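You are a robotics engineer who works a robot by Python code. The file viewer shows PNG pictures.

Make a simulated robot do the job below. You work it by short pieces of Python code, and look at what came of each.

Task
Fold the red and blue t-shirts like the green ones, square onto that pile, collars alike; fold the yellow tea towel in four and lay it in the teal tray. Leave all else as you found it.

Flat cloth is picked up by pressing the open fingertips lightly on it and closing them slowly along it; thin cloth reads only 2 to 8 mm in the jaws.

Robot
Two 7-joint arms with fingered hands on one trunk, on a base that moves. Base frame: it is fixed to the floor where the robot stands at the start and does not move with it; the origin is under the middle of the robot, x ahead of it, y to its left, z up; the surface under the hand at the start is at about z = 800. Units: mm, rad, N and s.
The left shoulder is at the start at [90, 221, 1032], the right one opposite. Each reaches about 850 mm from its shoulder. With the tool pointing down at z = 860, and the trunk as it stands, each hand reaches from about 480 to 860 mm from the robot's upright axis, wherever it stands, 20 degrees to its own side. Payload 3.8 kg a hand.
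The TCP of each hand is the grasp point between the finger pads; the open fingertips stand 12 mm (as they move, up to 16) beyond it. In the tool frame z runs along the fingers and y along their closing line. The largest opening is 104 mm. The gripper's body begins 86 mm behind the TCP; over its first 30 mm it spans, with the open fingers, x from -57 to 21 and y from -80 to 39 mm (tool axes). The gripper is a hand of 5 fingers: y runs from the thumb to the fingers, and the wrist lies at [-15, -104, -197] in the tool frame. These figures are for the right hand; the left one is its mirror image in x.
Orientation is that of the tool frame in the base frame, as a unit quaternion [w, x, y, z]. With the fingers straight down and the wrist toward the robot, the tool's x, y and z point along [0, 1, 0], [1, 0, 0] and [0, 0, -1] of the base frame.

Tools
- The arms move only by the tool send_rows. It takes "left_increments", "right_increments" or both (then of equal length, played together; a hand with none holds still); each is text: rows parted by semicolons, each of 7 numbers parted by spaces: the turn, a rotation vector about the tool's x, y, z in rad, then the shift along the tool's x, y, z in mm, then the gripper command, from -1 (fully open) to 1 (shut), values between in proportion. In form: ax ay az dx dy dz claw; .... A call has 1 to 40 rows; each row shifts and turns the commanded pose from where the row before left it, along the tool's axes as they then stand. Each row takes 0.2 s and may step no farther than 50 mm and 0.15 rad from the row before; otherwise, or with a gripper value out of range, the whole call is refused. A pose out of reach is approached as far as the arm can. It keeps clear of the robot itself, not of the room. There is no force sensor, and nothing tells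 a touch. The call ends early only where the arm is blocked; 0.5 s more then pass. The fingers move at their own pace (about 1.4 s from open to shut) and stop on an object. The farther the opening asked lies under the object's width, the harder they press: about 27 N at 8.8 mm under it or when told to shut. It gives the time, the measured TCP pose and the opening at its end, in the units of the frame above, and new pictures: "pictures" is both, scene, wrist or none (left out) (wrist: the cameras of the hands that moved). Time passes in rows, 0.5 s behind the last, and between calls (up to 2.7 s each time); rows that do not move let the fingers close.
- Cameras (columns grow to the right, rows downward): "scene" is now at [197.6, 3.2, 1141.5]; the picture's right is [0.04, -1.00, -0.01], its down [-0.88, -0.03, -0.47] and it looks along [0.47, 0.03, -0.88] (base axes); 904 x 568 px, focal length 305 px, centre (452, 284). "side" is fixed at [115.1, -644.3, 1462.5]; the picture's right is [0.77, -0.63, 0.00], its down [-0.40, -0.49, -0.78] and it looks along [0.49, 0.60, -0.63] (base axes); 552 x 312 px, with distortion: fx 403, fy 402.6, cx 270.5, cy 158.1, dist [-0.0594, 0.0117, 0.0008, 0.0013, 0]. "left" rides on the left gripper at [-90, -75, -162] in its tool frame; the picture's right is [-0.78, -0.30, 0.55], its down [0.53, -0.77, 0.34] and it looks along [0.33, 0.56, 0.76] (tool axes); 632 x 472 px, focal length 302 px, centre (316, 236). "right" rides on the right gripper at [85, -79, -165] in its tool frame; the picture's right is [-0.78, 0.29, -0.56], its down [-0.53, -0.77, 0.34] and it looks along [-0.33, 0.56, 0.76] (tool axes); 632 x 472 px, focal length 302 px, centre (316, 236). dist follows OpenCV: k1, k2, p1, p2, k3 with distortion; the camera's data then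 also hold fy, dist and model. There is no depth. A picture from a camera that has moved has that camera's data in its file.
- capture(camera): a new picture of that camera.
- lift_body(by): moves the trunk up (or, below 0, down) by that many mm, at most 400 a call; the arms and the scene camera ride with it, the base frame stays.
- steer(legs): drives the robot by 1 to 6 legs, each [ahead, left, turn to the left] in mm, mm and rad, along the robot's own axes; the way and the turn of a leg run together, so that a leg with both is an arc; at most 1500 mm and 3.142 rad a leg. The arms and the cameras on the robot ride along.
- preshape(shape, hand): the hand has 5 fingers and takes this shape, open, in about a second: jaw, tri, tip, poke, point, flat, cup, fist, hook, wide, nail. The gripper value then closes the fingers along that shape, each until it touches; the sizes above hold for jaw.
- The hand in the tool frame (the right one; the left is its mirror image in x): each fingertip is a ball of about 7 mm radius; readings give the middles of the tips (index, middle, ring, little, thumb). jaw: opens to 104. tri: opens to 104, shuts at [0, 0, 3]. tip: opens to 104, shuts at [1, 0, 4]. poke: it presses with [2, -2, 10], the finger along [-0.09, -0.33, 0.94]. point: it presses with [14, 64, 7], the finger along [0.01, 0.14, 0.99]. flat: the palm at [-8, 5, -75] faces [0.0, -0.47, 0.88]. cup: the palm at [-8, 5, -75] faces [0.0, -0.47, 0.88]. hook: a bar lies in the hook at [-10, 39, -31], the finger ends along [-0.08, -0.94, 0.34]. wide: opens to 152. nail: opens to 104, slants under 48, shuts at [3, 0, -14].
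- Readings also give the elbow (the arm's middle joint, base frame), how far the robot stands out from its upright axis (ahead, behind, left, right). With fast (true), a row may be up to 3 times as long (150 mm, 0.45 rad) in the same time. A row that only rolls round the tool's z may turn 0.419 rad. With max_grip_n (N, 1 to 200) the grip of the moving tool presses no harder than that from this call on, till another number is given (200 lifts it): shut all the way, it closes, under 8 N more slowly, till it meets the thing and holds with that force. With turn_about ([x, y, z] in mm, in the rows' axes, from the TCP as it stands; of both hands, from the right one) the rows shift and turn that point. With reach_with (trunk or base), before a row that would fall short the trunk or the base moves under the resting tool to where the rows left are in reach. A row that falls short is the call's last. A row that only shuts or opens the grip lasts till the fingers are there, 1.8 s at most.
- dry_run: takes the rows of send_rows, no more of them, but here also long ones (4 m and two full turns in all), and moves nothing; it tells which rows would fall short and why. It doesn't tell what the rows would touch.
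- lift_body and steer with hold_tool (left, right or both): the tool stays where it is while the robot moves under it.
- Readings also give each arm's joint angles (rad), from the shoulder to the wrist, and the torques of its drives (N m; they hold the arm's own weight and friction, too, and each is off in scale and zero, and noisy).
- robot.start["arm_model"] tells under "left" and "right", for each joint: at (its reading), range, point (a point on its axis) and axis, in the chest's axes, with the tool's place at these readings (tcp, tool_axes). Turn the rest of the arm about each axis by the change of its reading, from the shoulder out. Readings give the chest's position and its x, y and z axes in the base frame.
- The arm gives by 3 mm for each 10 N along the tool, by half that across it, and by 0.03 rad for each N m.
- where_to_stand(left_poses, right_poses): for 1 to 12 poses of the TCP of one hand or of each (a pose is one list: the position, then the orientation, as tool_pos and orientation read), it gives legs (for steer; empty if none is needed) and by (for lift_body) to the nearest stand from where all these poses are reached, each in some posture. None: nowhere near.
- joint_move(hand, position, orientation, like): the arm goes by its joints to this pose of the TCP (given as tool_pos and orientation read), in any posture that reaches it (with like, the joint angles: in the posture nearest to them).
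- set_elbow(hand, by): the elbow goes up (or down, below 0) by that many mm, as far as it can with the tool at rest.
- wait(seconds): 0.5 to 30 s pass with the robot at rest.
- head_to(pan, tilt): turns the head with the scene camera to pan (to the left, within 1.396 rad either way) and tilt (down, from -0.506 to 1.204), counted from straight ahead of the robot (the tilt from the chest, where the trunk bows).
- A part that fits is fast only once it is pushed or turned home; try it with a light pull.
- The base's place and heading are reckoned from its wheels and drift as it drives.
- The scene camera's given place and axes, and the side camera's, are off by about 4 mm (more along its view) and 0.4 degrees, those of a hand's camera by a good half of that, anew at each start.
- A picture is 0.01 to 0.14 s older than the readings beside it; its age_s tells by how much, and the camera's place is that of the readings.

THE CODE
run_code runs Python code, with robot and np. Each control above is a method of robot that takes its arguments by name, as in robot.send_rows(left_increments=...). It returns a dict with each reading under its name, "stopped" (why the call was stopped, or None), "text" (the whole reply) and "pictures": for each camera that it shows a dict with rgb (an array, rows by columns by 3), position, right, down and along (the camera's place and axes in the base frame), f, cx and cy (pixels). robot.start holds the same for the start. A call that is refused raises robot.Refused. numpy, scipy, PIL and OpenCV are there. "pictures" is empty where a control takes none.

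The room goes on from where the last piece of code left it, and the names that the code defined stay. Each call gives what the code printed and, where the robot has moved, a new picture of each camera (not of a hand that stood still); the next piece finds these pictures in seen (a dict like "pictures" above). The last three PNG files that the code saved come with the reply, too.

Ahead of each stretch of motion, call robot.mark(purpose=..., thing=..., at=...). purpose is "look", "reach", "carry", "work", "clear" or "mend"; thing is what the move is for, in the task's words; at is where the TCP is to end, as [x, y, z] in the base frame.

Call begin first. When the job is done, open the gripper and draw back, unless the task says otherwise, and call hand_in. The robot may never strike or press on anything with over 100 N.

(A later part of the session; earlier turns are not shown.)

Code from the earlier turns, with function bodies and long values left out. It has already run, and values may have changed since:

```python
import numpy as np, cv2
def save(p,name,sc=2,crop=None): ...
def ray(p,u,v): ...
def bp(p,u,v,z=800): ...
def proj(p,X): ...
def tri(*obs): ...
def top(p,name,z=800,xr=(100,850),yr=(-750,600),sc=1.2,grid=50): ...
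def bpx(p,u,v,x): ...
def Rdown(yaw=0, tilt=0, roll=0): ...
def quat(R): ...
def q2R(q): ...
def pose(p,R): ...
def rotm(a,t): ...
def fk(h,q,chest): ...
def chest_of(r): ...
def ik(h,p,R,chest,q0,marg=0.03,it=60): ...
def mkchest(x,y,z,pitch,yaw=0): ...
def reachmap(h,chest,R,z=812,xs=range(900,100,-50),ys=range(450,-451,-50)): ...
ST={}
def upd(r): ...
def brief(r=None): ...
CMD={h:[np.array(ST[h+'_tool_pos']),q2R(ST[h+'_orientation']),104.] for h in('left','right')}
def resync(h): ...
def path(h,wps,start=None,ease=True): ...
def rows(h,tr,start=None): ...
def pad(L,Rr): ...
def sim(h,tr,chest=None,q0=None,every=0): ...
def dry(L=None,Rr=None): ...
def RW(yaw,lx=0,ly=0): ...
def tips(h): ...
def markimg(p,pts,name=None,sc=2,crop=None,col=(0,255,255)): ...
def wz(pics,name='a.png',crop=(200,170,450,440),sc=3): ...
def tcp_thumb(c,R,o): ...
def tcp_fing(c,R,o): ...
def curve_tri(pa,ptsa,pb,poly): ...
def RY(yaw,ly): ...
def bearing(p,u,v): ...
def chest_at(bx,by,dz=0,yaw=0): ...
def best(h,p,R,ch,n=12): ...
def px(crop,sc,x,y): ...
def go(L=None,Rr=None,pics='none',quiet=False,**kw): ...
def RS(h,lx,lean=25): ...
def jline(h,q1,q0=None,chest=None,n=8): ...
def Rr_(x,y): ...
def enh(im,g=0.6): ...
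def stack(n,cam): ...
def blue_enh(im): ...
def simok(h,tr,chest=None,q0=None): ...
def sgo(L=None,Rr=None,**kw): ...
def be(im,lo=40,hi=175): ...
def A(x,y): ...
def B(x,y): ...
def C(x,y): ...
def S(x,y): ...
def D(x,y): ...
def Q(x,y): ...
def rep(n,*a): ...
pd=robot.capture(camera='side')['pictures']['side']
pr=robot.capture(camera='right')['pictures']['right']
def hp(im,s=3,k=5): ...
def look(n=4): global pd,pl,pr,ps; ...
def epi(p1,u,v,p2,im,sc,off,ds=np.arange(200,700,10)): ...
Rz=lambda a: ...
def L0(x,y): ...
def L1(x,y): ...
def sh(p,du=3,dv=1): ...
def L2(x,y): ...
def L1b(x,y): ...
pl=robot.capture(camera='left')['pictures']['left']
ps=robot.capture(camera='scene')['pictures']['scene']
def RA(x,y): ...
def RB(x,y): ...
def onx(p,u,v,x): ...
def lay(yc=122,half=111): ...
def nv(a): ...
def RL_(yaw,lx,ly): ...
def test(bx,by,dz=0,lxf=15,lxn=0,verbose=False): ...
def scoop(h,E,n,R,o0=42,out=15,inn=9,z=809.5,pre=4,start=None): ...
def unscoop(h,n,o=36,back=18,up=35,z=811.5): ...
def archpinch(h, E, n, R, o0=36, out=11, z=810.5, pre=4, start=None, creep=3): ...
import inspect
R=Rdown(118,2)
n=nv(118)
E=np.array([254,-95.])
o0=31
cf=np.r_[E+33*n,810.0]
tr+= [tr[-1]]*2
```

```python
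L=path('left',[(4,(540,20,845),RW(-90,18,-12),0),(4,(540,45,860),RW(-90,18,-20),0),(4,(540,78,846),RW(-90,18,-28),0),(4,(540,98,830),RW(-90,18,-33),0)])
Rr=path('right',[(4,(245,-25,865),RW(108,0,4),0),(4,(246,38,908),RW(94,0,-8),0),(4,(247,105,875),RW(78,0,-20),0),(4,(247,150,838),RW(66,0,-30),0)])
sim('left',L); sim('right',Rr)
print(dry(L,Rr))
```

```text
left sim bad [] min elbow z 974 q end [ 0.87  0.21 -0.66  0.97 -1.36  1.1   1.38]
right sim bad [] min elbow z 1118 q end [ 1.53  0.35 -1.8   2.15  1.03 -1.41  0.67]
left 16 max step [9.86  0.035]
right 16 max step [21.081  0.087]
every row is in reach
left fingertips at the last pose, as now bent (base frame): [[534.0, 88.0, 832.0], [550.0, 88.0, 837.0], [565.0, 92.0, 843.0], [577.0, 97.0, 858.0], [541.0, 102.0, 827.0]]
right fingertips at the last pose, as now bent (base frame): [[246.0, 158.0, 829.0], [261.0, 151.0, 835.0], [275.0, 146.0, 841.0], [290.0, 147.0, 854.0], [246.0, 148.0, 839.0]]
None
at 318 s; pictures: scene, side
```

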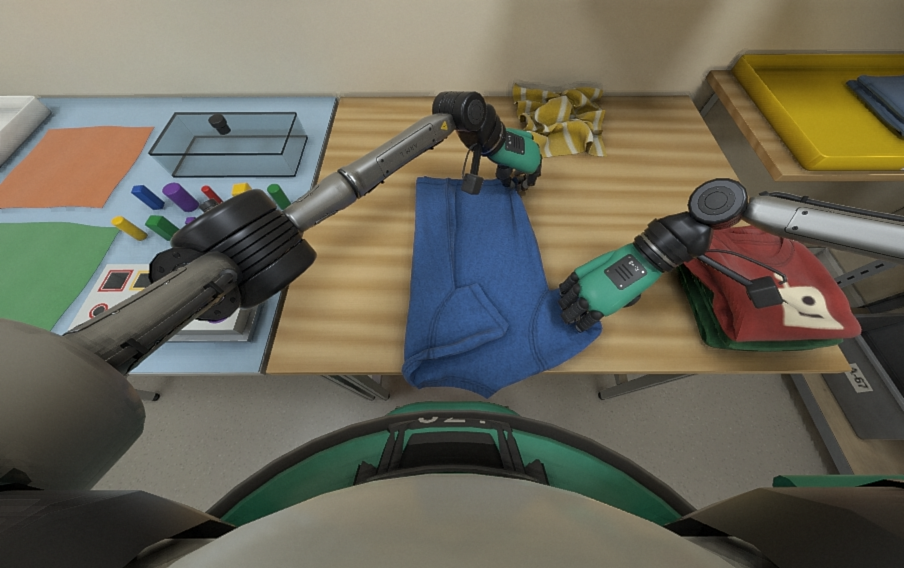

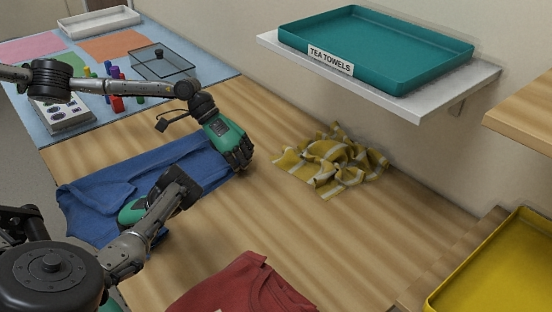

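```python
robot.mark(purpose='work',thing='blue t-shirt right side',at=[247,150,838])
r=sgo(L,Rr)
look()
top(ps,'a.png',z=810,xr=(100,620),yr=(-120,300),sc=2,grid=50)
save(pd,'b.png',4,crop=(30,100,290,280))
```

```text
NOTE ["left joints allow a turn about the tool's z of: [0.873, -0.873]", "right joints allow a turn about the tool's z of: [1.92, -2.443]"]
left at [540.0, 98.5, 830.0] err [ 0.   0.5 -0. ] rot [0.    0.001 0.005] open 8.9 tau [16.1, 0.71, 4.23, 4.5, 0.97, -0.01, 0.11]
right at [247.0, 150.0, 837.8] err [ 0.   0.  -0.2] rot [-0.004  0.002 -0.001] open 4.8 tau [10.5, 0.27, 6.19, 1.35, -0.4, 0.02, 0.12]
at 322 s; pictures: scene, right, left, side, a.png, b.png
```

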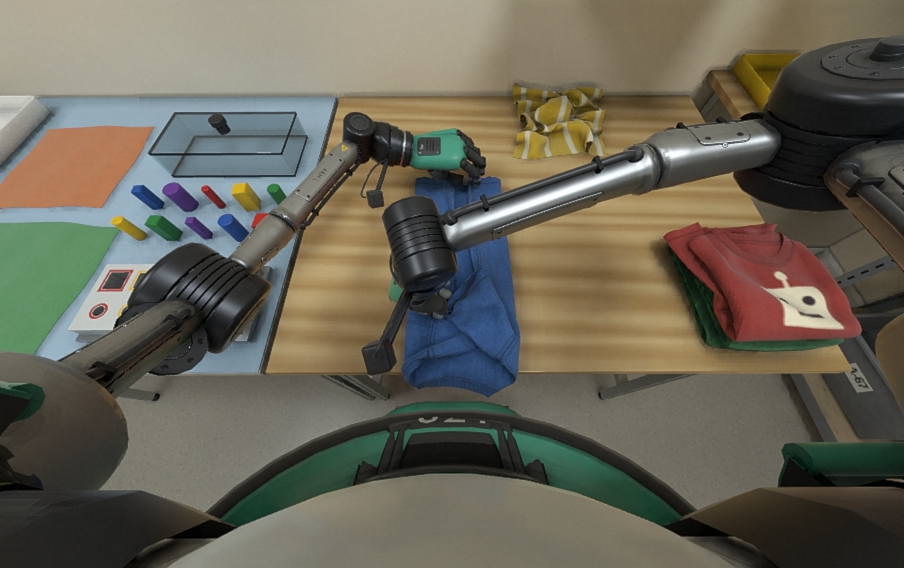

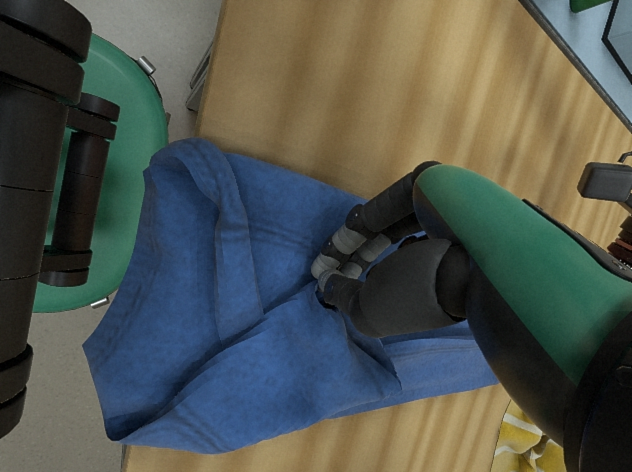

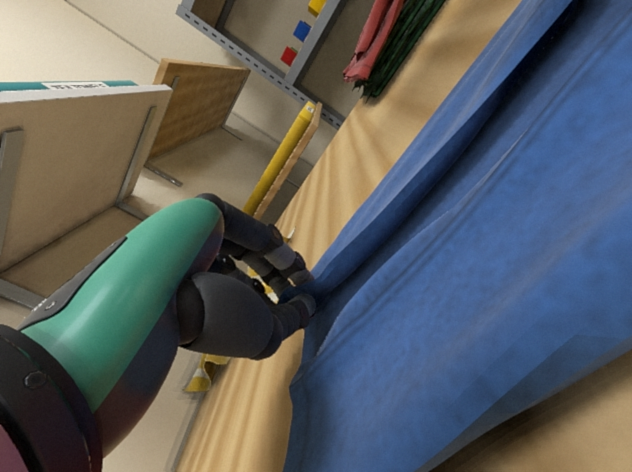

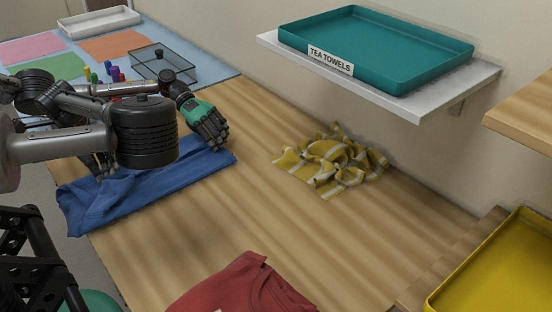

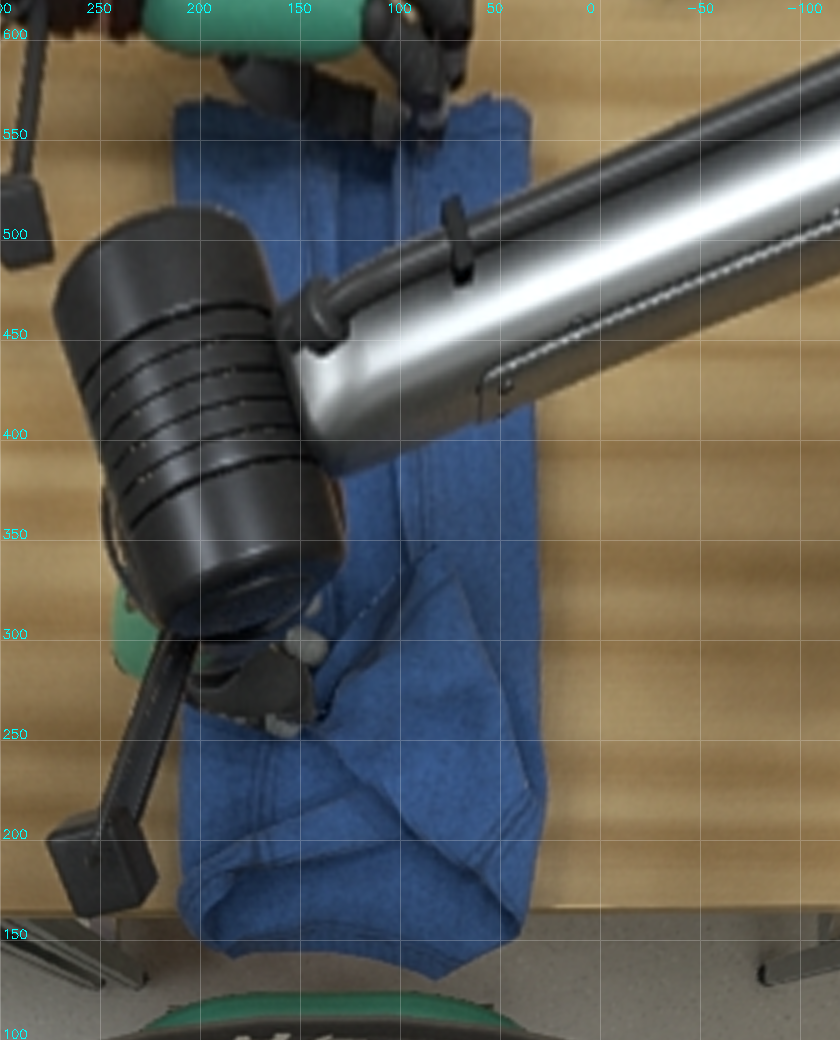

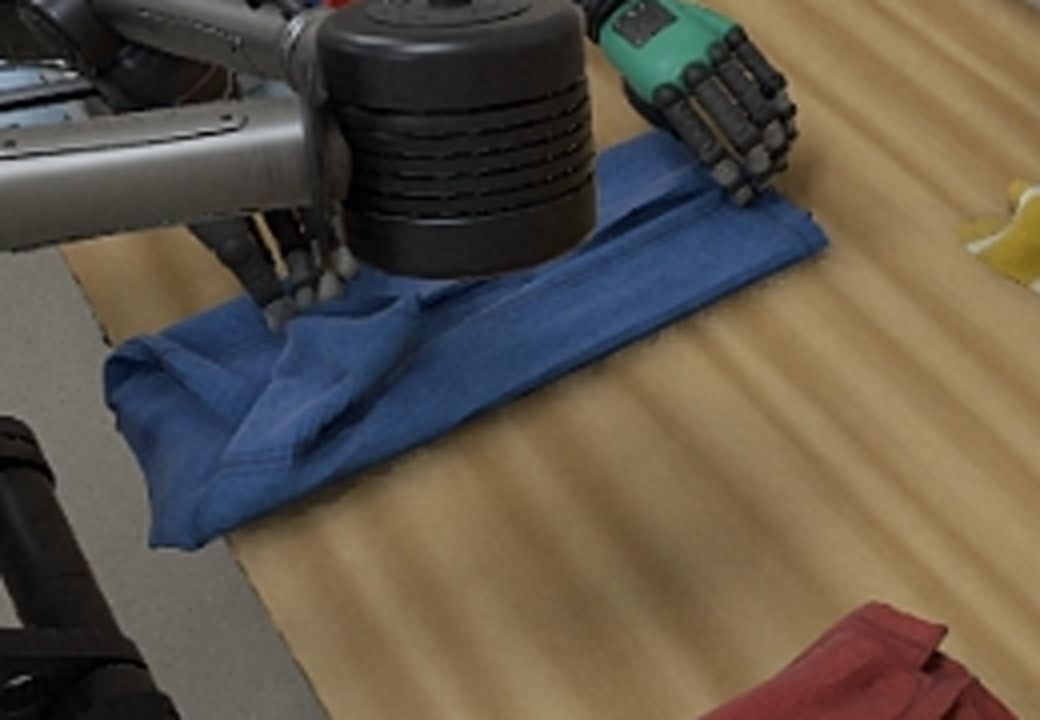

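```python
L=path('left',[(4,(540,113,826),RW(-90,18,-35),0)])
Rr=path('right',[(4,(245,170,835),RW(64,0,-32),0)])
robot.mark(purpose='work',thing='blue t-shirt right side',at=[245,170,835])
r=sgo(L,Rr)
look()
top(ps,'a.png',z=810,xr=(100,620),yr=(-120,300),sc=2,grid=50)
save(pd,'b.png',4,crop=(30,100,290,280))
```

```text
NOTE ["left joints allow a turn about the tool's z of: [0.873, -0.873]", "right joints allow a turn about the tool's z of: [1.571, -2.269]"]
left at [540.7, 112.9, 825.6] err [ 0.7 -0.1 -0.4] rot [ 0.002 -0.001  0.003] open 8.9 tau [15.85, 1.0, 3.91, 4.29, 1.07, 0.17, -0.01]
right at [245.0, 169.5, 835.1] err [ 0.  -0.5  0.1] rot [ 0.     0.004 -0.001] open 4.8 tau [10.27, -1.02, 6.48, 0.92, -0.42, -0.14, 0.2]
at 323 s; pictures: scene, right, left, side, a.png, b.png
```

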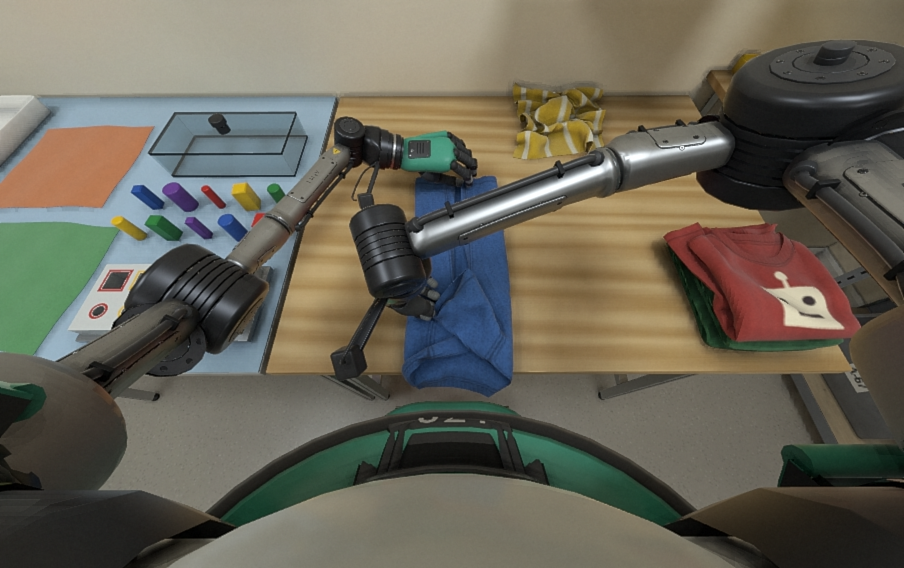

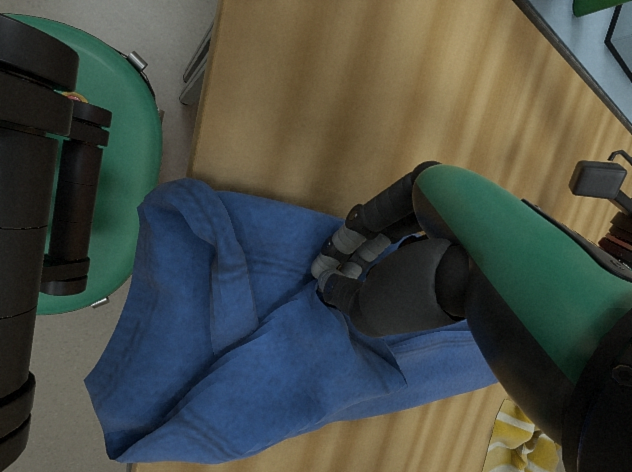

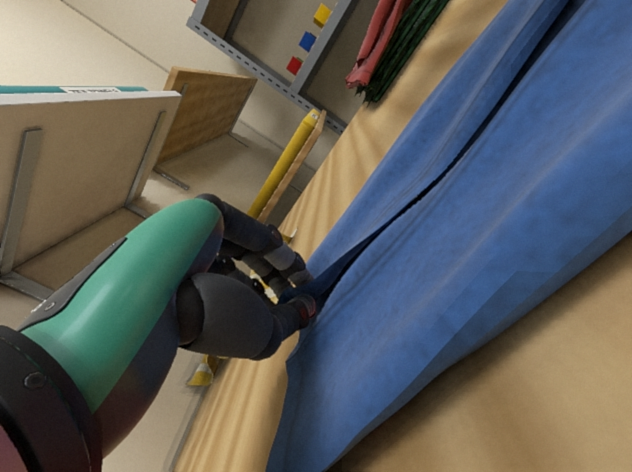

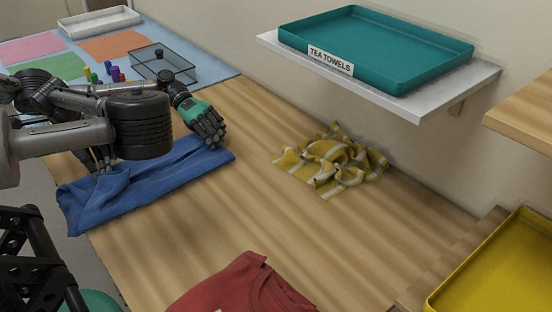

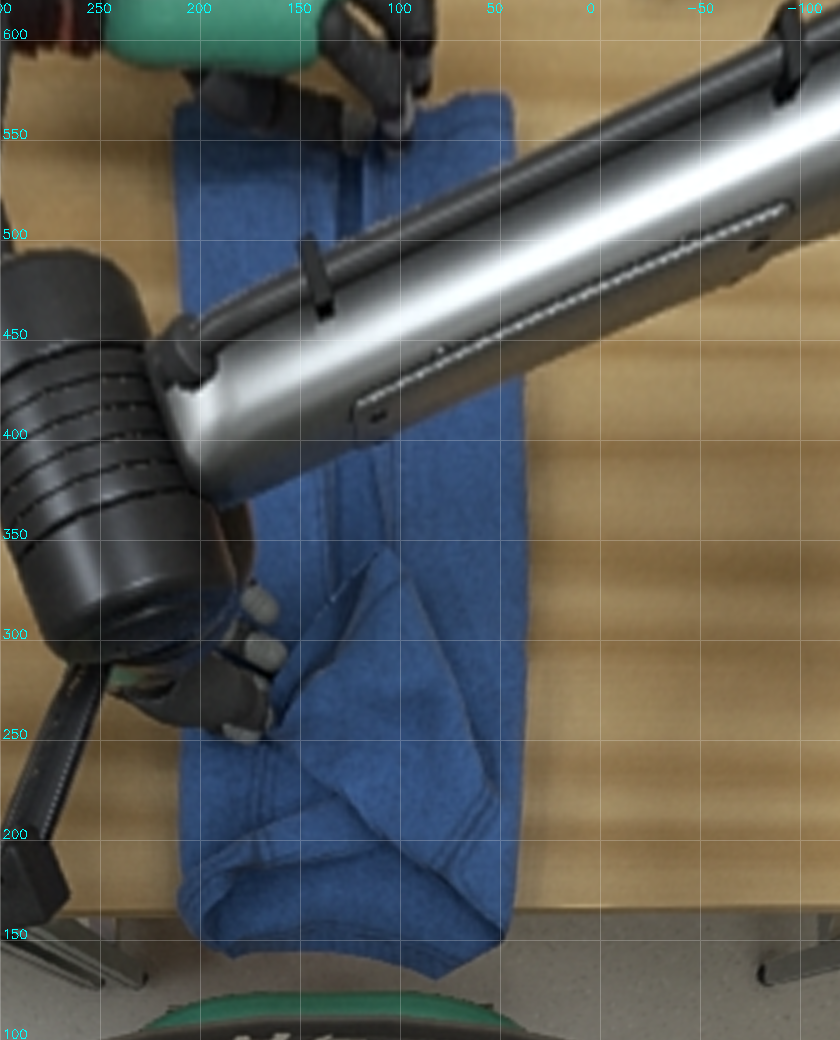

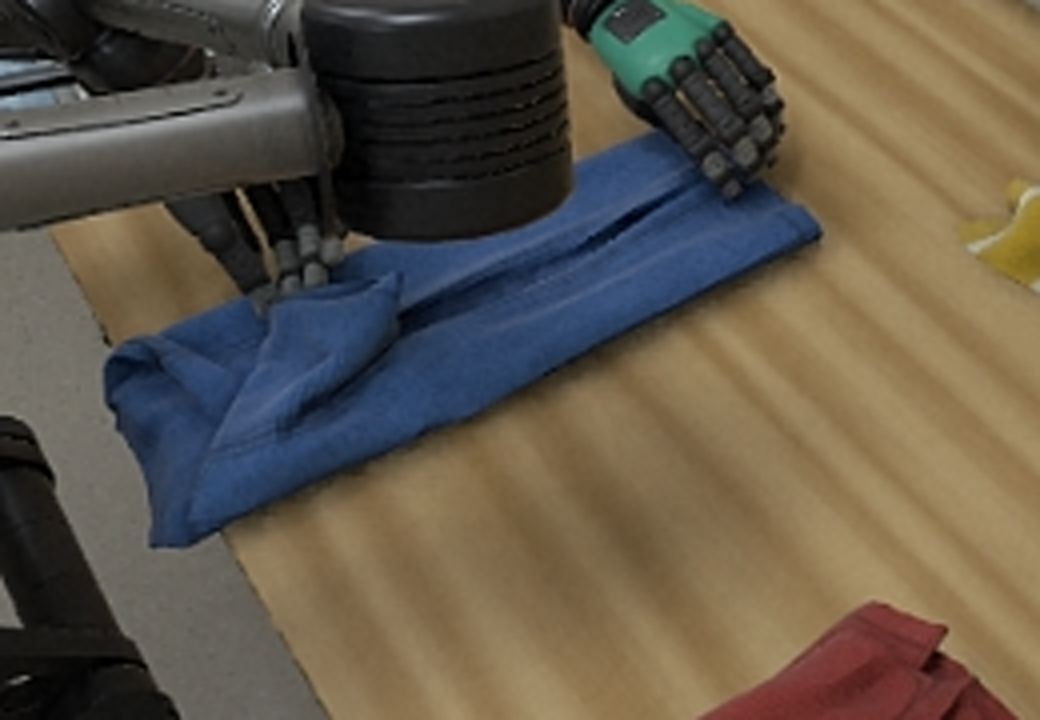

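```python
Rr=path('right',[(3,(228,178,834),RW(66,0,-32),0)])
Rr+=path('right',[(4,(230,188,842),RW(66,0,-32),26),(3,(236,194,868),RW(66,0,-26),30)],start=Rr[-1])
L=[list(CMD['left'])]*3
L+=path('left',[(4,(540,122,834),RW(-90,18,-35),26),(3,(541,132,858),RW(-85,18,-32),30)],start=L[-1])
robot.mark(purpose='clear',thing='blue t-shirt right side',at=[236,194,868])
r=sgo(L,Rr)
look()
top(ps,'a.png',z=810,xr=(100,620),yr=(-120,300),sc=2,grid=50)
save(pd,'b.png',4,crop=(30,100,290,280))
```

```text
NOTE ["left joints allow a turn about the tool's z of: [4.363, -0.698]", "right joints allow a turn about the tool's z of: [1.745, -2.618]"]
left at [541.1, 132.5, 857.9] err [ 0.1  0.5 -0.1] rot [-0.     0.004 -0.002] open 28.5 tau [15.75, 1.27, 5.02, 4.25, 1.13, 0.05, -0.01]
right at [236.6, 193.6, 868.4] err [ 0.6 -0.4  0.4] rot [-0.002  0.002 -0.001] open 29.6 tau [10.09, -0.32, 6.48, 1.2, -0.42, 0.06, 0.19]
at 325 s; pictures: scene, right, left, side, a.png, b.png
```

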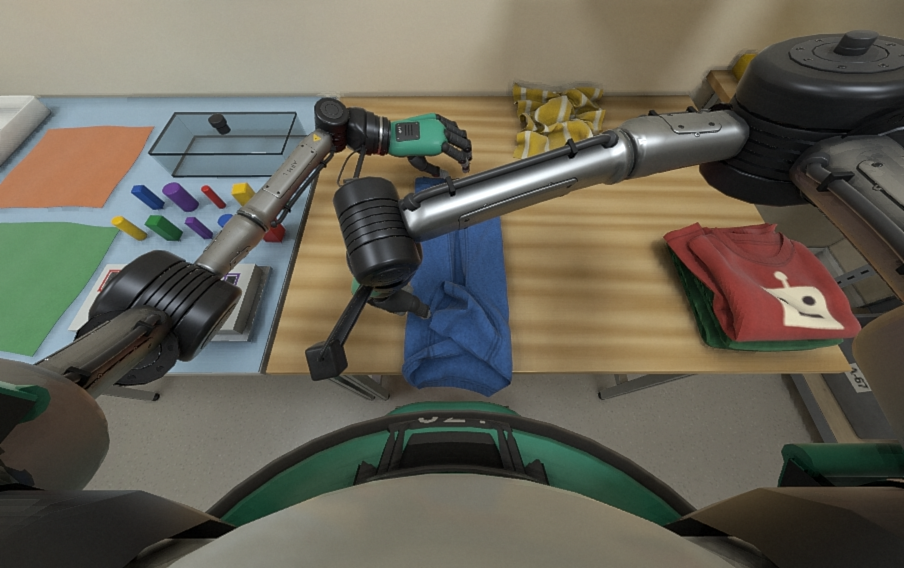

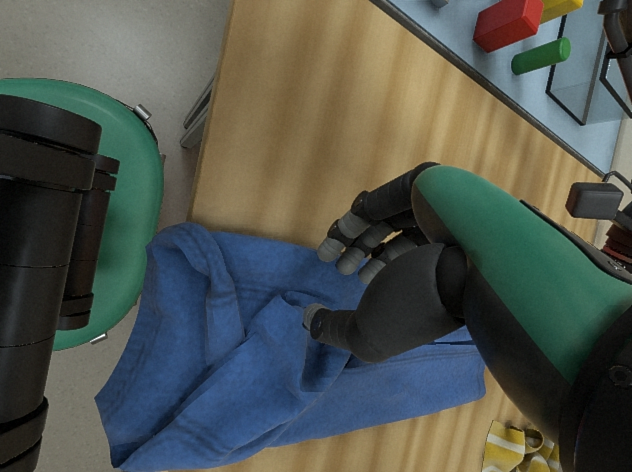

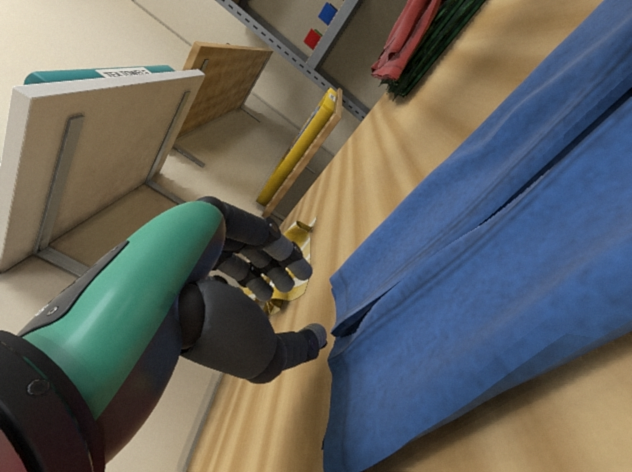

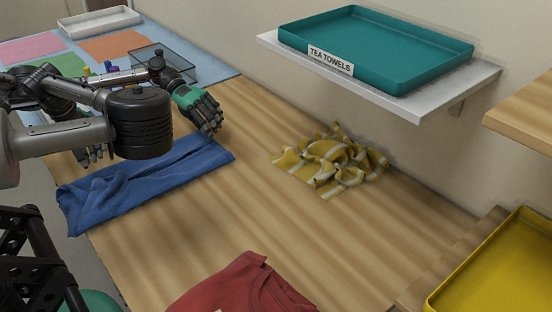

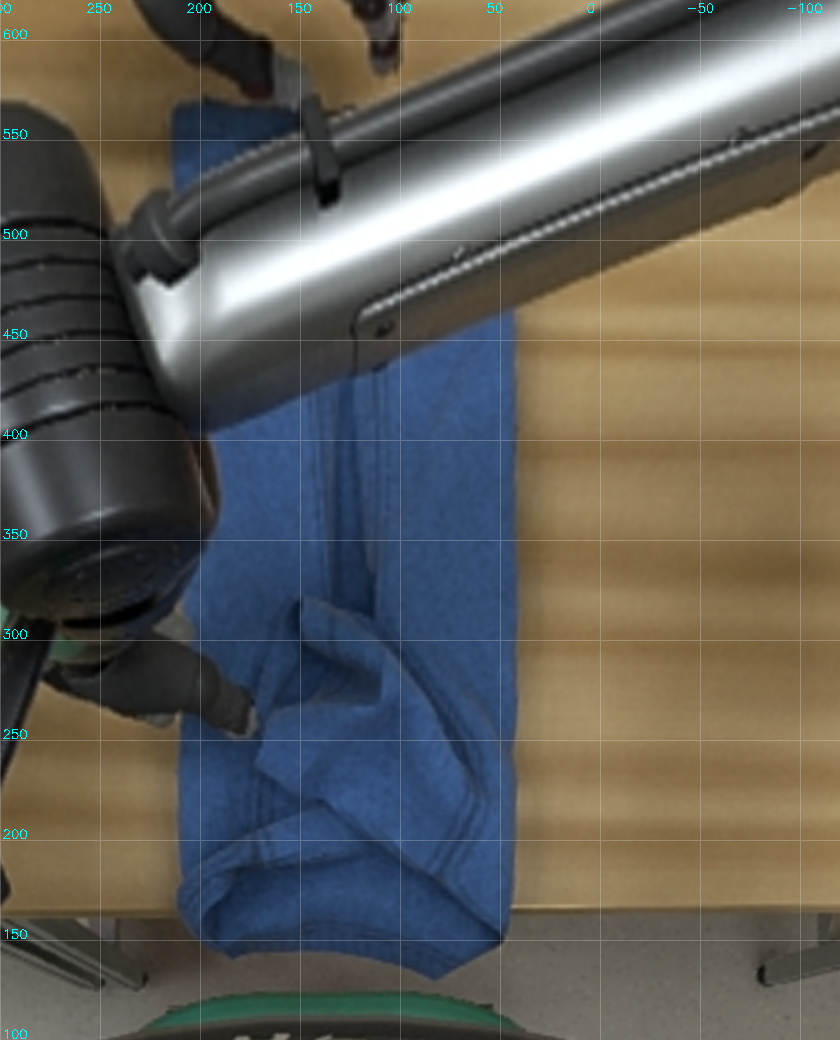

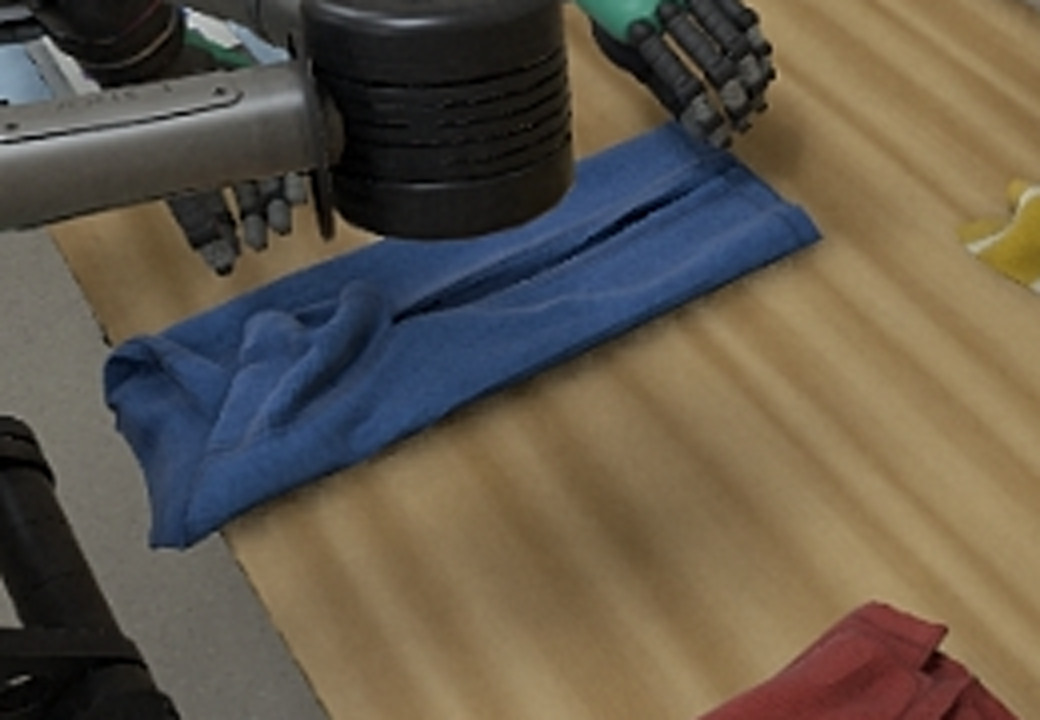

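```python
save(enh(stack(4,'scene'),0.7),'a.png',7,crop=(395,260,525,400))
save(enh(stack(4,'right'),0.7),'b.png',3.2,crop=(90,200,400,472))
save(enh(stack(4,'side'),0.7),'c.png',9,crop=(50,155,165,245))
```

```text
at 325 s; pictures: a.png, b.png, c.png
```

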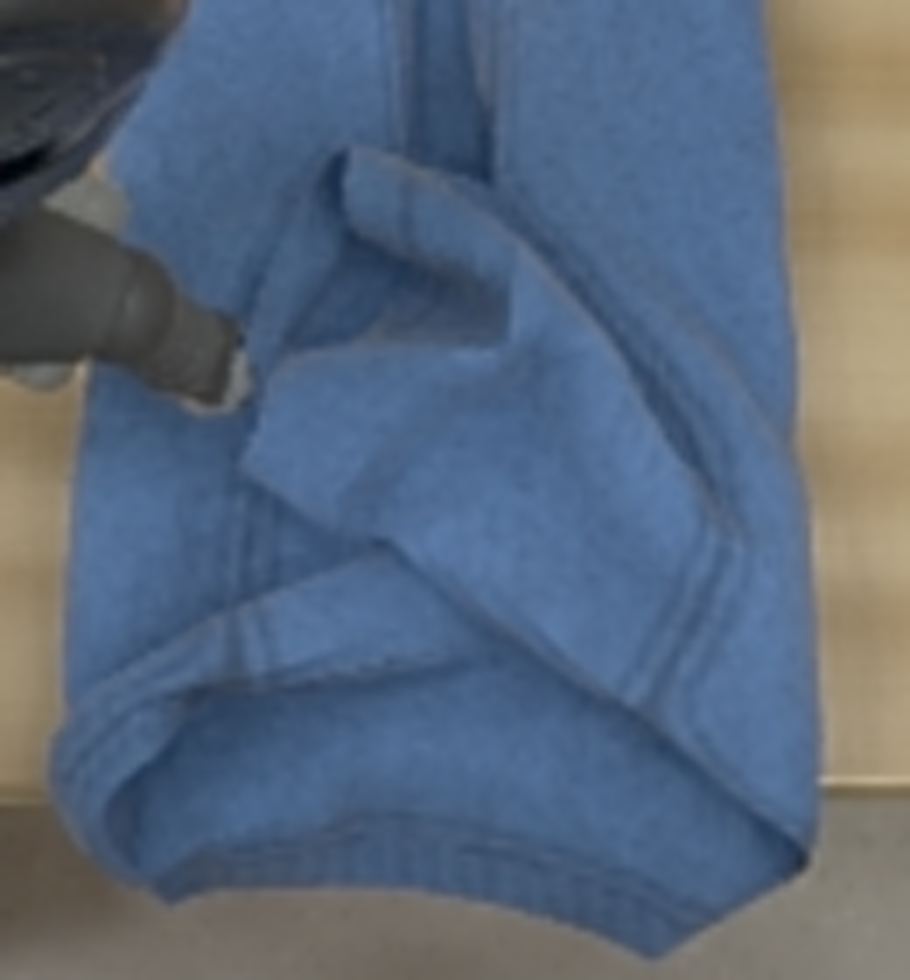

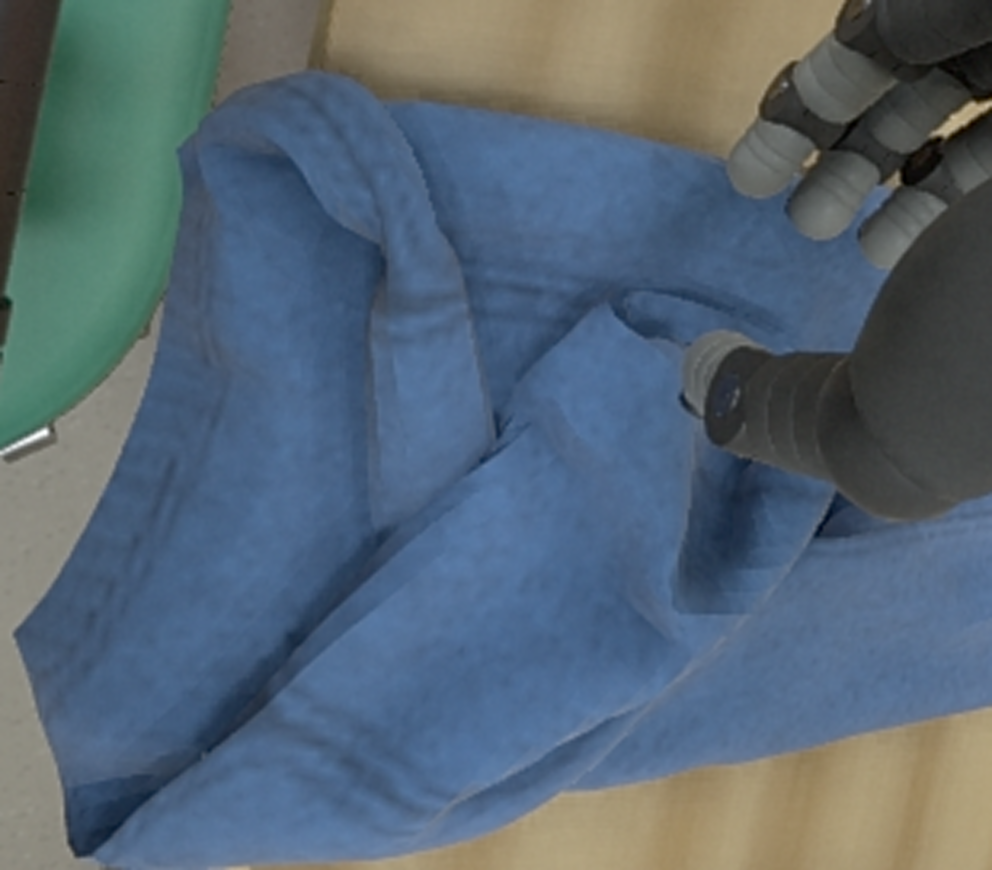

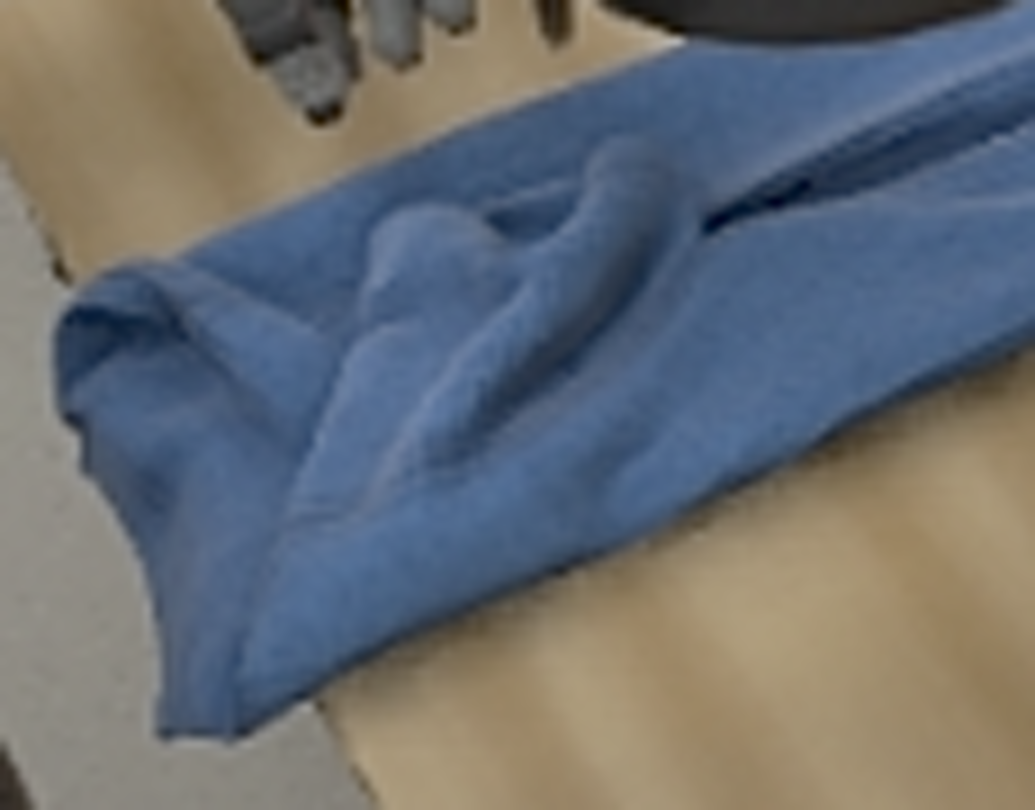

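```python
def RG(h,lx,yaw=12,lean=16):
    s=1 if h=='left' else -1
    return RW(-s*yaw,lx,-s*lean)
yc=128.
def foldplan(h,q0,verbose=4):
    s=1 if h=='left' else -1; y=yc+s*69
    ch=chest_of(ST)
    st=[np.array([556,y,850.]),RG(h,-3),36]
    t1=path(h,[(3,(556,y,813),RG(h,-3),36),(4,(545,y,813),RG(h,-3),0),(10,(420,y,945),RG(h,20),0)],start=st)
    q=sim(h,t1,ch,q0,every=verbose)
    for bx in np.linspace(-46,-337,12):
        q,e,pts=ik(h,t1[-1][0],t1[-1][1],chest_at(bx,134),q)
    print('after steer',q.round(2),round(e,4),pts[3].round())
    t2=path(h,[(5,(352,y,1000),RG(h,32,8,20),0),(12,(165,y,840),RG(h,62,0,25),0),(4,(150,y,800),RG(h,66,0,25),0)],start=t1[-1])
    q=sim(h,t2,chest_at(-337,134),q,every=verbose)
    return q
L=path('left',[(8,(556,197,850),RG('left',-3),36)])
q=sim('left',L,every=2); dry(L,None)
foldplan('left',q)
```

```text
0 [542. 137. 857.] [ 0.82  0.37 -0.66  1.21 -1.39  0.98  1.7 ] elb [194. 444. 970.] wr [502. 327. 969.]
2 [546. 154. 855.] [ 0.8   0.48 -0.75  1.4  -1.63  0.77  2.29] elb [182. 473. 974.] wr [475. 323. 983.]
4 [551. 175. 853.] [ 0.68  0.36 -0.54  1.51 -2.22  0.94  2.96] elb [166. 446. 946.] wr [ 459.  308. 1007.]
6 [555. 192. 851.] [ 0.58 -0.14 -0.03  1.51 -2.83  1.32  2.97] elb [152. 314. 923.] wr [ 464.  300. 1024.]
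left sim bad [(6, np.float64(0.031)), (7, np.float64(0.117))] min elbow z 919 q end [ 0.6  -0.15  0.04  1.47 -2.83  1.35  2.97]
left 8 max step [10.367  0.228]
left hand would fall short: row 8 (row 8: joint 5, 7 at its end (1 is at the shoulder); short by 4.0 mm and 0.122 rad; another posture of the arm reaches the last pose; with reach_with the robot looks for a place from which the rows are in reach)
left fingertips at the last pose, as now bent (base frame): [[576.0, 186.0, 848.0], [580.0, 202.0, 843.0], [584.0, 218.0, 843.0], [590.0, 236.0, 850.0], [534.0, 201.0, 847.0]]
0 [556. 197. 833.] [ 0.58 -0.15  0.03  1.44 -2.83  1.3   2.97] elb [153. 314. 924.] wr [ 472.  314. 1004.]
4 [553. 197. 813.] [ 0.56 -0.14  0.02  1.43 -2.83  1.26  2.97] elb [146. 315. 919.] wr [468. 312. 985.]
8 [533. 197. 819.] [ 0.43 -0.14 -0.01  1.6  -2.83  1.23  2.97] elb [114. 315. 903.] wr [433. 310. 985.]
12 [488. 197. 866.] [ 0.23 -0.14 -0.05  1.95 -2.83  1.22  2.97] elb [ 58. 315. 884.] wr [ 361.  312. 1013.]
16 [420. 197. 945.] [ 0.04 -0.13 -0.09  2.35 -2.83  1.27  2.97] elb [  2. 314. 878.] wr [ 272.  319. 1067.]
left sim bad [(0, np.float64(0.107)), (1, np.float64(0.098)), (2, np.float64(0.095)), (3, np.float64(0.095)), (4, np.float64(0.096)), (5, np.float64(0.097)), (6, np.float64(0.098)), (7, np.float64(0.091)), (8, np.float64(0.087)), (9, np.float64(0.084)), (10, np.float64(0.083)), (11, np.float64(0.084)), (12, np.float64(0.086)), (13, np.float64(0.089)), (14, np.float64(0.094)), (15, np.float64(0.099)), (16, np.float64(0.105))] min elbow z 878 q end [ 0.04 -0.13 -0.09  2.35 -2.83  1.27  2.97]
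after steer [ 0.98 -0.11 -0.04  1.03 -2.83  0.88  2.97] 0.0079 [ -52.  321. 1002.]
0 [407. 197. 962.] [ 0.92 -0.12 -0.03  1.17 -2.83  0.92  2.97] elb [-64. 320. 987.] wr [ 249.  292. 1088.]
4 [ 352.  197. 1000.] [ 0.67 -0.16 -0.02  1.59 -2.83  0.94  2.97] elb [-116.  308.  938.] wr [ 175.  299. 1092.]
8 [283. 197. 968.] [ 0.31 -0.15 -0.08  1.89 -2.79  0.73  2.92] elb [-207.  309.  891.] wr [  91.  295. 1029.]
12 [210. 197. 901.] [-0.03  0.05 -0.2   1.97 -2.53  0.26  2.77] elb [-307.  363.  875.] wr [ 11. 295. 926.]
16 [165. 197. 840.] [-0.08  0.36 -0.46  1.81 -2.41 -0.34  2.84] elb [-321.  447.  891.] wr [-36. 294. 829.]
20 [150. 197. 800.] [-0.04  0.41 -0.58  1.64 -2.48 -0.58  2.92] elb [-311.  456.  893.] wr [-50. 294. 775.]
left sim bad [(0, np.float64(0.017)), (1, np.float64(0.024)), (2, np.float64(0.028)), (3, np.float64(0.028)), (4, np.float64(0.026)), (5, np.float64(0.018)), (6, np.float64(0.008))] min elbow z 875 q end [-0.04  0.41 -0.58  1.64 -2.48 -0.58  2.92]
at 325 s; pictures: scene, side
```

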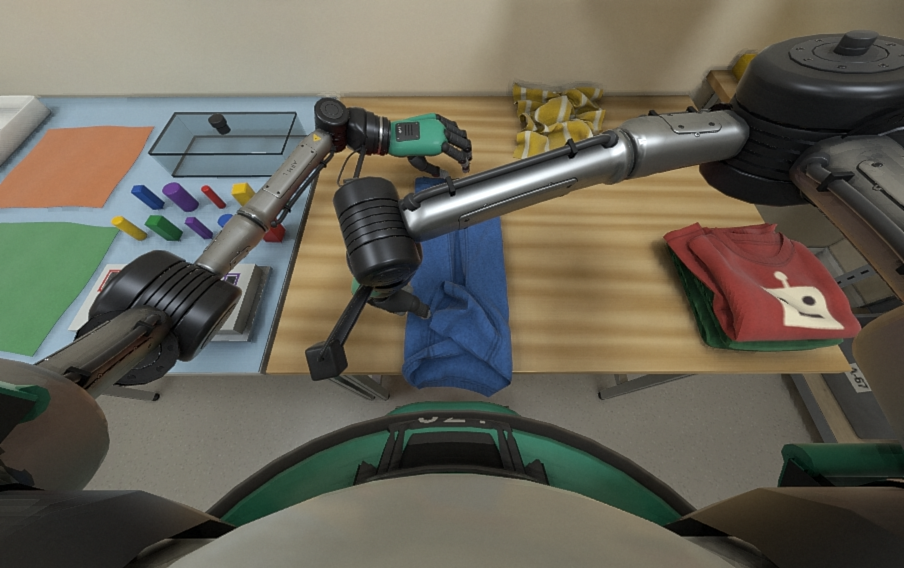

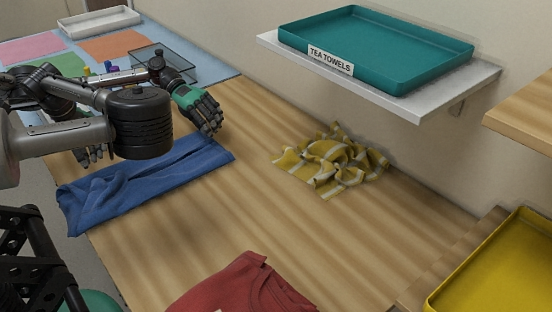

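```python
ch=chest_of(ST)
like=[0.6,0.1,-0.3,1.5,0.4,-1.25,0.0]
for h in ('left','right'):
    s=1 if h=='left' else -1
    q,e,pts=ik(h,np.array([556,yc+s*69,860.]),RG(h,-3),ch,like); print(h,q.round(2),e,pts[3].round())
    if h=='left': qL=q
    foldplan(h,q)
q0=np.array(ST['left_joint angles'])
for u in np.linspace(0,1,9):
    p,R,pts,ax=fk('left',q0+(qL-q0)*u,ch); print(round(u,2),p.round(),(p+R@np.array([-90,-75,-162])).round(),pts[3].round(),pts[5].round())
Rr=path('right',[(6,(330,120,900),RW(45,0,-10),36),(10,(556,59,860),RG('right',-3),36)])
sim('right',Rr,every=3); dry(None,Rr)
```

```text
left [ 0.64  0.04 -0.24  1.52  0.37 -1.34  0.18] 1.9984258579985454e-05 [167. 362. 930.]
0 [556. 197. 833.] [ 0.61  0.04 -0.25  1.48  0.37 -1.27  0.16] elb [160. 362. 924.] wr [ 466.  286. 1017.]
4 [553. 197. 813.] [ 0.58  0.05 -0.25  1.46  0.36 -1.22  0.15] elb [152. 362. 920.] wr [463. 286. 997.]
8 [533. 197. 819.] [ 0.47  0.07 -0.26  1.62  0.34 -1.19  0.15] elb [124. 368. 904.] wr [429. 286. 996.]
12 [488. 197. 866.] [ 0.29  0.11 -0.27  1.96  0.27 -1.18  0.19] elb [ 73. 380. 886.] wr [ 357.  286. 1024.]
16 [420. 197. 945.] [ 0.12  0.15 -0.3   2.36  0.17 -1.26  0.23] elb [ 26. 389. 878.] wr [ 266.  286. 1080.]
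left sim bad [] min elbow z 878 q end [ 0.12  0.15 -0.3   2.36  0.17 -1.26  0.23]
after steer [ 1.   -0.   -0.23  1.03  0.41 -0.85 -0.03] 0.0001 [ -49.  348. 1004.]
0 [407. 197. 962.] [ 0.93  0.01 -0.23  1.18  0.39 -0.88  0.01] elb [-60. 352. 989.] wr [ 247.  288. 1090.]
4 [ 352.  197. 1000.] [ 0.69  0.04 -0.21  1.6   0.33 -0.89  0.09] elb [-109.  360.  939.] wr [ 173.  292. 1095.]
8 [283. 197. 968.] [ 0.35  0.07 -0.22  1.89  0.3  -0.67  0.07] elb [-198.  369.  890.] wr [  91.  295. 1029.]
12 [210. 197. 901.] [-0.01  0.16 -0.27  1.97  0.32 -0.22  0.01] elb [-299.  393.  877.] wr [ 11. 295. 926.]
16 [165. 197. 840.] [-0.13  0.25 -0.36  1.81  0.33  0.28  0.01] elb [-336.  418.  885.] wr [-36. 294. 829.]
20 [150. 197. 800.] [-0.12  0.27 -0.42  1.64  0.3   0.52  0.02] elb [-333.  421.  885.] wr [-50. 294. 775.]
left sim bad [] min elbow z 876 q end [-0.12  0.27 -0.42  1.64  0.3   0.52  0.02]
right [ 0.63  0.07 -0.22  1.54  0.39 -1.35  0.16] 2.6217904550055125e-05 [ 166. -100.  928.]
0 [556.  59. 833.] [ 0.6   0.07 -0.22  1.5   0.39 -1.28  0.14] elb [ 159. -100.  923.] wr [ 466.  -30. 1017.]
4 [553.  59. 813.] [ 0.57  0.07 -0.23  1.48  0.39 -1.23  0.13] elb [ 151. -100.  918.] wr [463. -30. 998.]
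8 [533.  59. 819.] [ 0.46  0.09 -0.23  1.64  0.36 -1.2   0.14] elb [ 122. -106.  903.] wr [429. -30. 996.]
12 [488.  59. 866.] [ 0.27  0.13 -0.24  1.98  0.3  -1.18  0.17] elb [  71. -118.  886.] wr [ 357.  -30. 1024.]
16 [420.  59. 945.] [ 0.1   0.16 -0.25  2.38  0.21 -1.25  0.21] elb [  23. -127.  879.] wr [ 265.  -30. 1080.]
right sim bad [] min elbow z 879 q end [ 0.1   0.16 -0.25  2.38  0.21 -1.25  0.21]
after steer [ 0.99  0.02 -0.22  1.04  0.43 -0.86 -0.05] 0.0001 [ -50.  -86. 1003.]
0 [407.  59. 962.] [ 0.93  0.03 -0.21  1.19  0.41 -0.89 -0.02] elb [-61. -90. 988.] wr [ 247.  -32. 1090.]
4 [ 352.   59. 1000.] [ 0.69  0.05 -0.19  1.61  0.36 -0.9   0.07] elb [-110.  -97.  938.] wr [ 173.  -36. 1095.]
8 [283.  59. 968.] [ 0.34  0.09 -0.19  1.9   0.34 -0.67  0.04] elb [-200. -106.  890.] wr [  91.  -39. 1029.]
12 [210.  59. 901.] [-0.01  0.18 -0.25  1.98  0.4  -0.21 -0.03] elb [-301. -133.  879.] wr [ 11. -39. 927.]
16 [165.  59. 840.] [-0.13  0.3  -0.36  1.82  0.41  0.29 -0.03] elb [-335. -164.  888.] wr [-36. -38. 829.]
20 [150.  59. 800.] [-0.11  0.32 -0.43  1.65  0.37  0.53 -0.  ] elb [-330. -168.  889.] wr [-50. -38. 775.]
right sim bad [] min elbow z 877 q end [-0.11  0.32 -0.43  1.65  0.37  0.53 -0.  ]
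0.0 [541. 133. 858.] [418. 276. 926.] [201. 434. 973.] [513. 327. 966.]
0.12 [596. 112. 933.] [436. 233. 939.] [198. 425. 967.] [508. 314. 976.]
0.25 [645. 129. 992.] [459. 199. 965.] [195. 416. 961.] [503. 303. 987.]
0.38 [ 682.  170. 1020.] [484. 180. 994.] [191. 407. 955.] [498. 294. 997.]
0.5 [ 703.  213. 1011.] [ 507.  174. 1016.] [187. 398. 949.] [ 492.  288. 1008.]
0.62 [701. 241. 974.] [ 520.  175. 1028.] [183. 389. 944.] [ 486.  284. 1018.]
0.75 [675. 245. 924.] [ 520.  176. 1031.] [178. 380. 939.] [ 480.  283. 1027.]
0.88 [625. 227. 882.] [ 504.  173. 1032.] [173. 371. 934.] [ 473.  284. 1036.]
1.0 [556. 197. 860.] [ 473.  172. 1040.] [167. 362. 930.] [ 466.  286. 1044.]
0 [250. 179. 877.] [ 1.56  0.34 -1.71  2.18  1.05 -1.41  0.75] elb [ 281. -155. 1129.] wr [ 216.  166. 1097.]
3 [295. 140. 896.] [ 1.57  0.59 -1.66  2.27  0.98 -1.32  0.8 ] elb [ 255. -224. 1135.] wr [ 245.  104. 1111.]
6 [349. 112. 900.] [ 1.54  0.76 -1.63  2.24  0.93 -1.19  0.84] elb [ 228. -266. 1132.] wr [ 284.   58. 1107.]
9 [410.  89. 895.] [ 1.49  0.83 -1.58  2.09  0.96 -1.04  0.85] elb [ 213. -282. 1126.] wr [ 339.   20. 1096.]
12 [479.  70. 883.] [ 1.45  0.82 -1.55  1.86  1.01 -0.9   0.87] elb [ 214. -279. 1116.] wr [ 400.  -10. 1077.]
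15 [556.  59. 860.] [ 1.39  0.71 -1.52  1.54  1.08 -0.76  0.87] elb [ 230. -253. 1099.] wr [ 466.  -30. 1045.]
right sim bad [] min elbow z 1099 q end [ 1.39  0.71 -1.52  1.54  1.08 -0.76  0.87]
right 16 max step [28.151  0.077]
every row is in reach
right fingertips at the last pose, as now bent (base frame): [[576.0, 69.0, 858.0], [580.0, 53.0, 853.0], [583.0, 37.0, 853.0], [589.0, 19.0, 860.0], [534.0, 54.0, 857.0]]
at 325 s; pictures: scene, side
```

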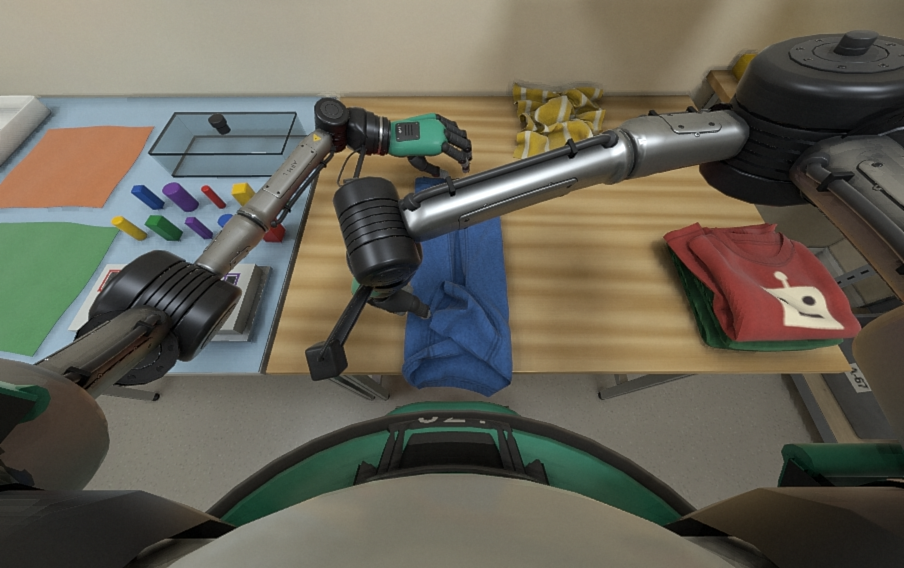

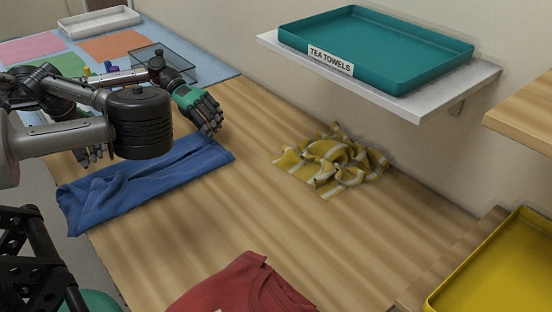

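```python
pR=np.array([515,30,875.]); RR_=RG('right',-3)
qR,e,pts=ik('right',pR,RR_,ch,[0.6,0.1,-0.3,1.6,0.4,-1.35,0.16]); print(qR.round(2),e)
q0=np.array(ST['right_joint angles'])
for u in np.linspace(0,1,9):
    p,R,pts,ax=fk('right',q0+(qR-q0)*u,ch); print(round(u,2),p.round(),(p+R@np.array([85,-79,-165])).round(),pts[3].round(),pts[5].round())
print(pl['position'],pr['position'])
```

```text
[ 0.52  0.17 -0.2   1.76  0.46 -1.44  0.2 ] 0.00014576002473717413
0.0 [236. 193. 869.] [ 127.  232. 1034.] [ 285. -130. 1125.] [ 208.  189. 1091.]
0.12 [255. 241. 903.] [ 144.  251. 1072.] [ 279. -126. 1094.] [ 224.  197. 1120.]
0.25 [285. 270. 939.] [ 173.  259. 1107.] [ 270. -124. 1063.] [ 250.  194. 1146.]
0.38 [327. 279. 970.] [ 213.  254. 1135.] [ 256. -123. 1034.] [ 283.  178. 1165.]
0.5 [376. 267. 989.] [ 260.  237. 1151.] [ 240. -123. 1006.] [ 320.  150. 1172.]
0.62 [427. 233. 990.] [ 311.  207. 1153.] [ 220. -124.  979.] [ 358.  111. 1165.]
0.75 [473. 180. 971.] [ 360.  164. 1138.] [ 196. -125.  955.] [ 392.   61. 1143.]
0.88 [505. 111. 932.] [ 401.  111. 1105.] [ 169. -127.  933.] [ 416.    4. 1107.]
1.0 [515.  30. 875.] [ 429.   49. 1057.] [ 138. -130.  914.] [ 425.  -59. 1060.]
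[418.3 276.1 920.9] [ 126.9  218.3 1017.4]
at 325 s; pictures: none, as the robot has not moved
```

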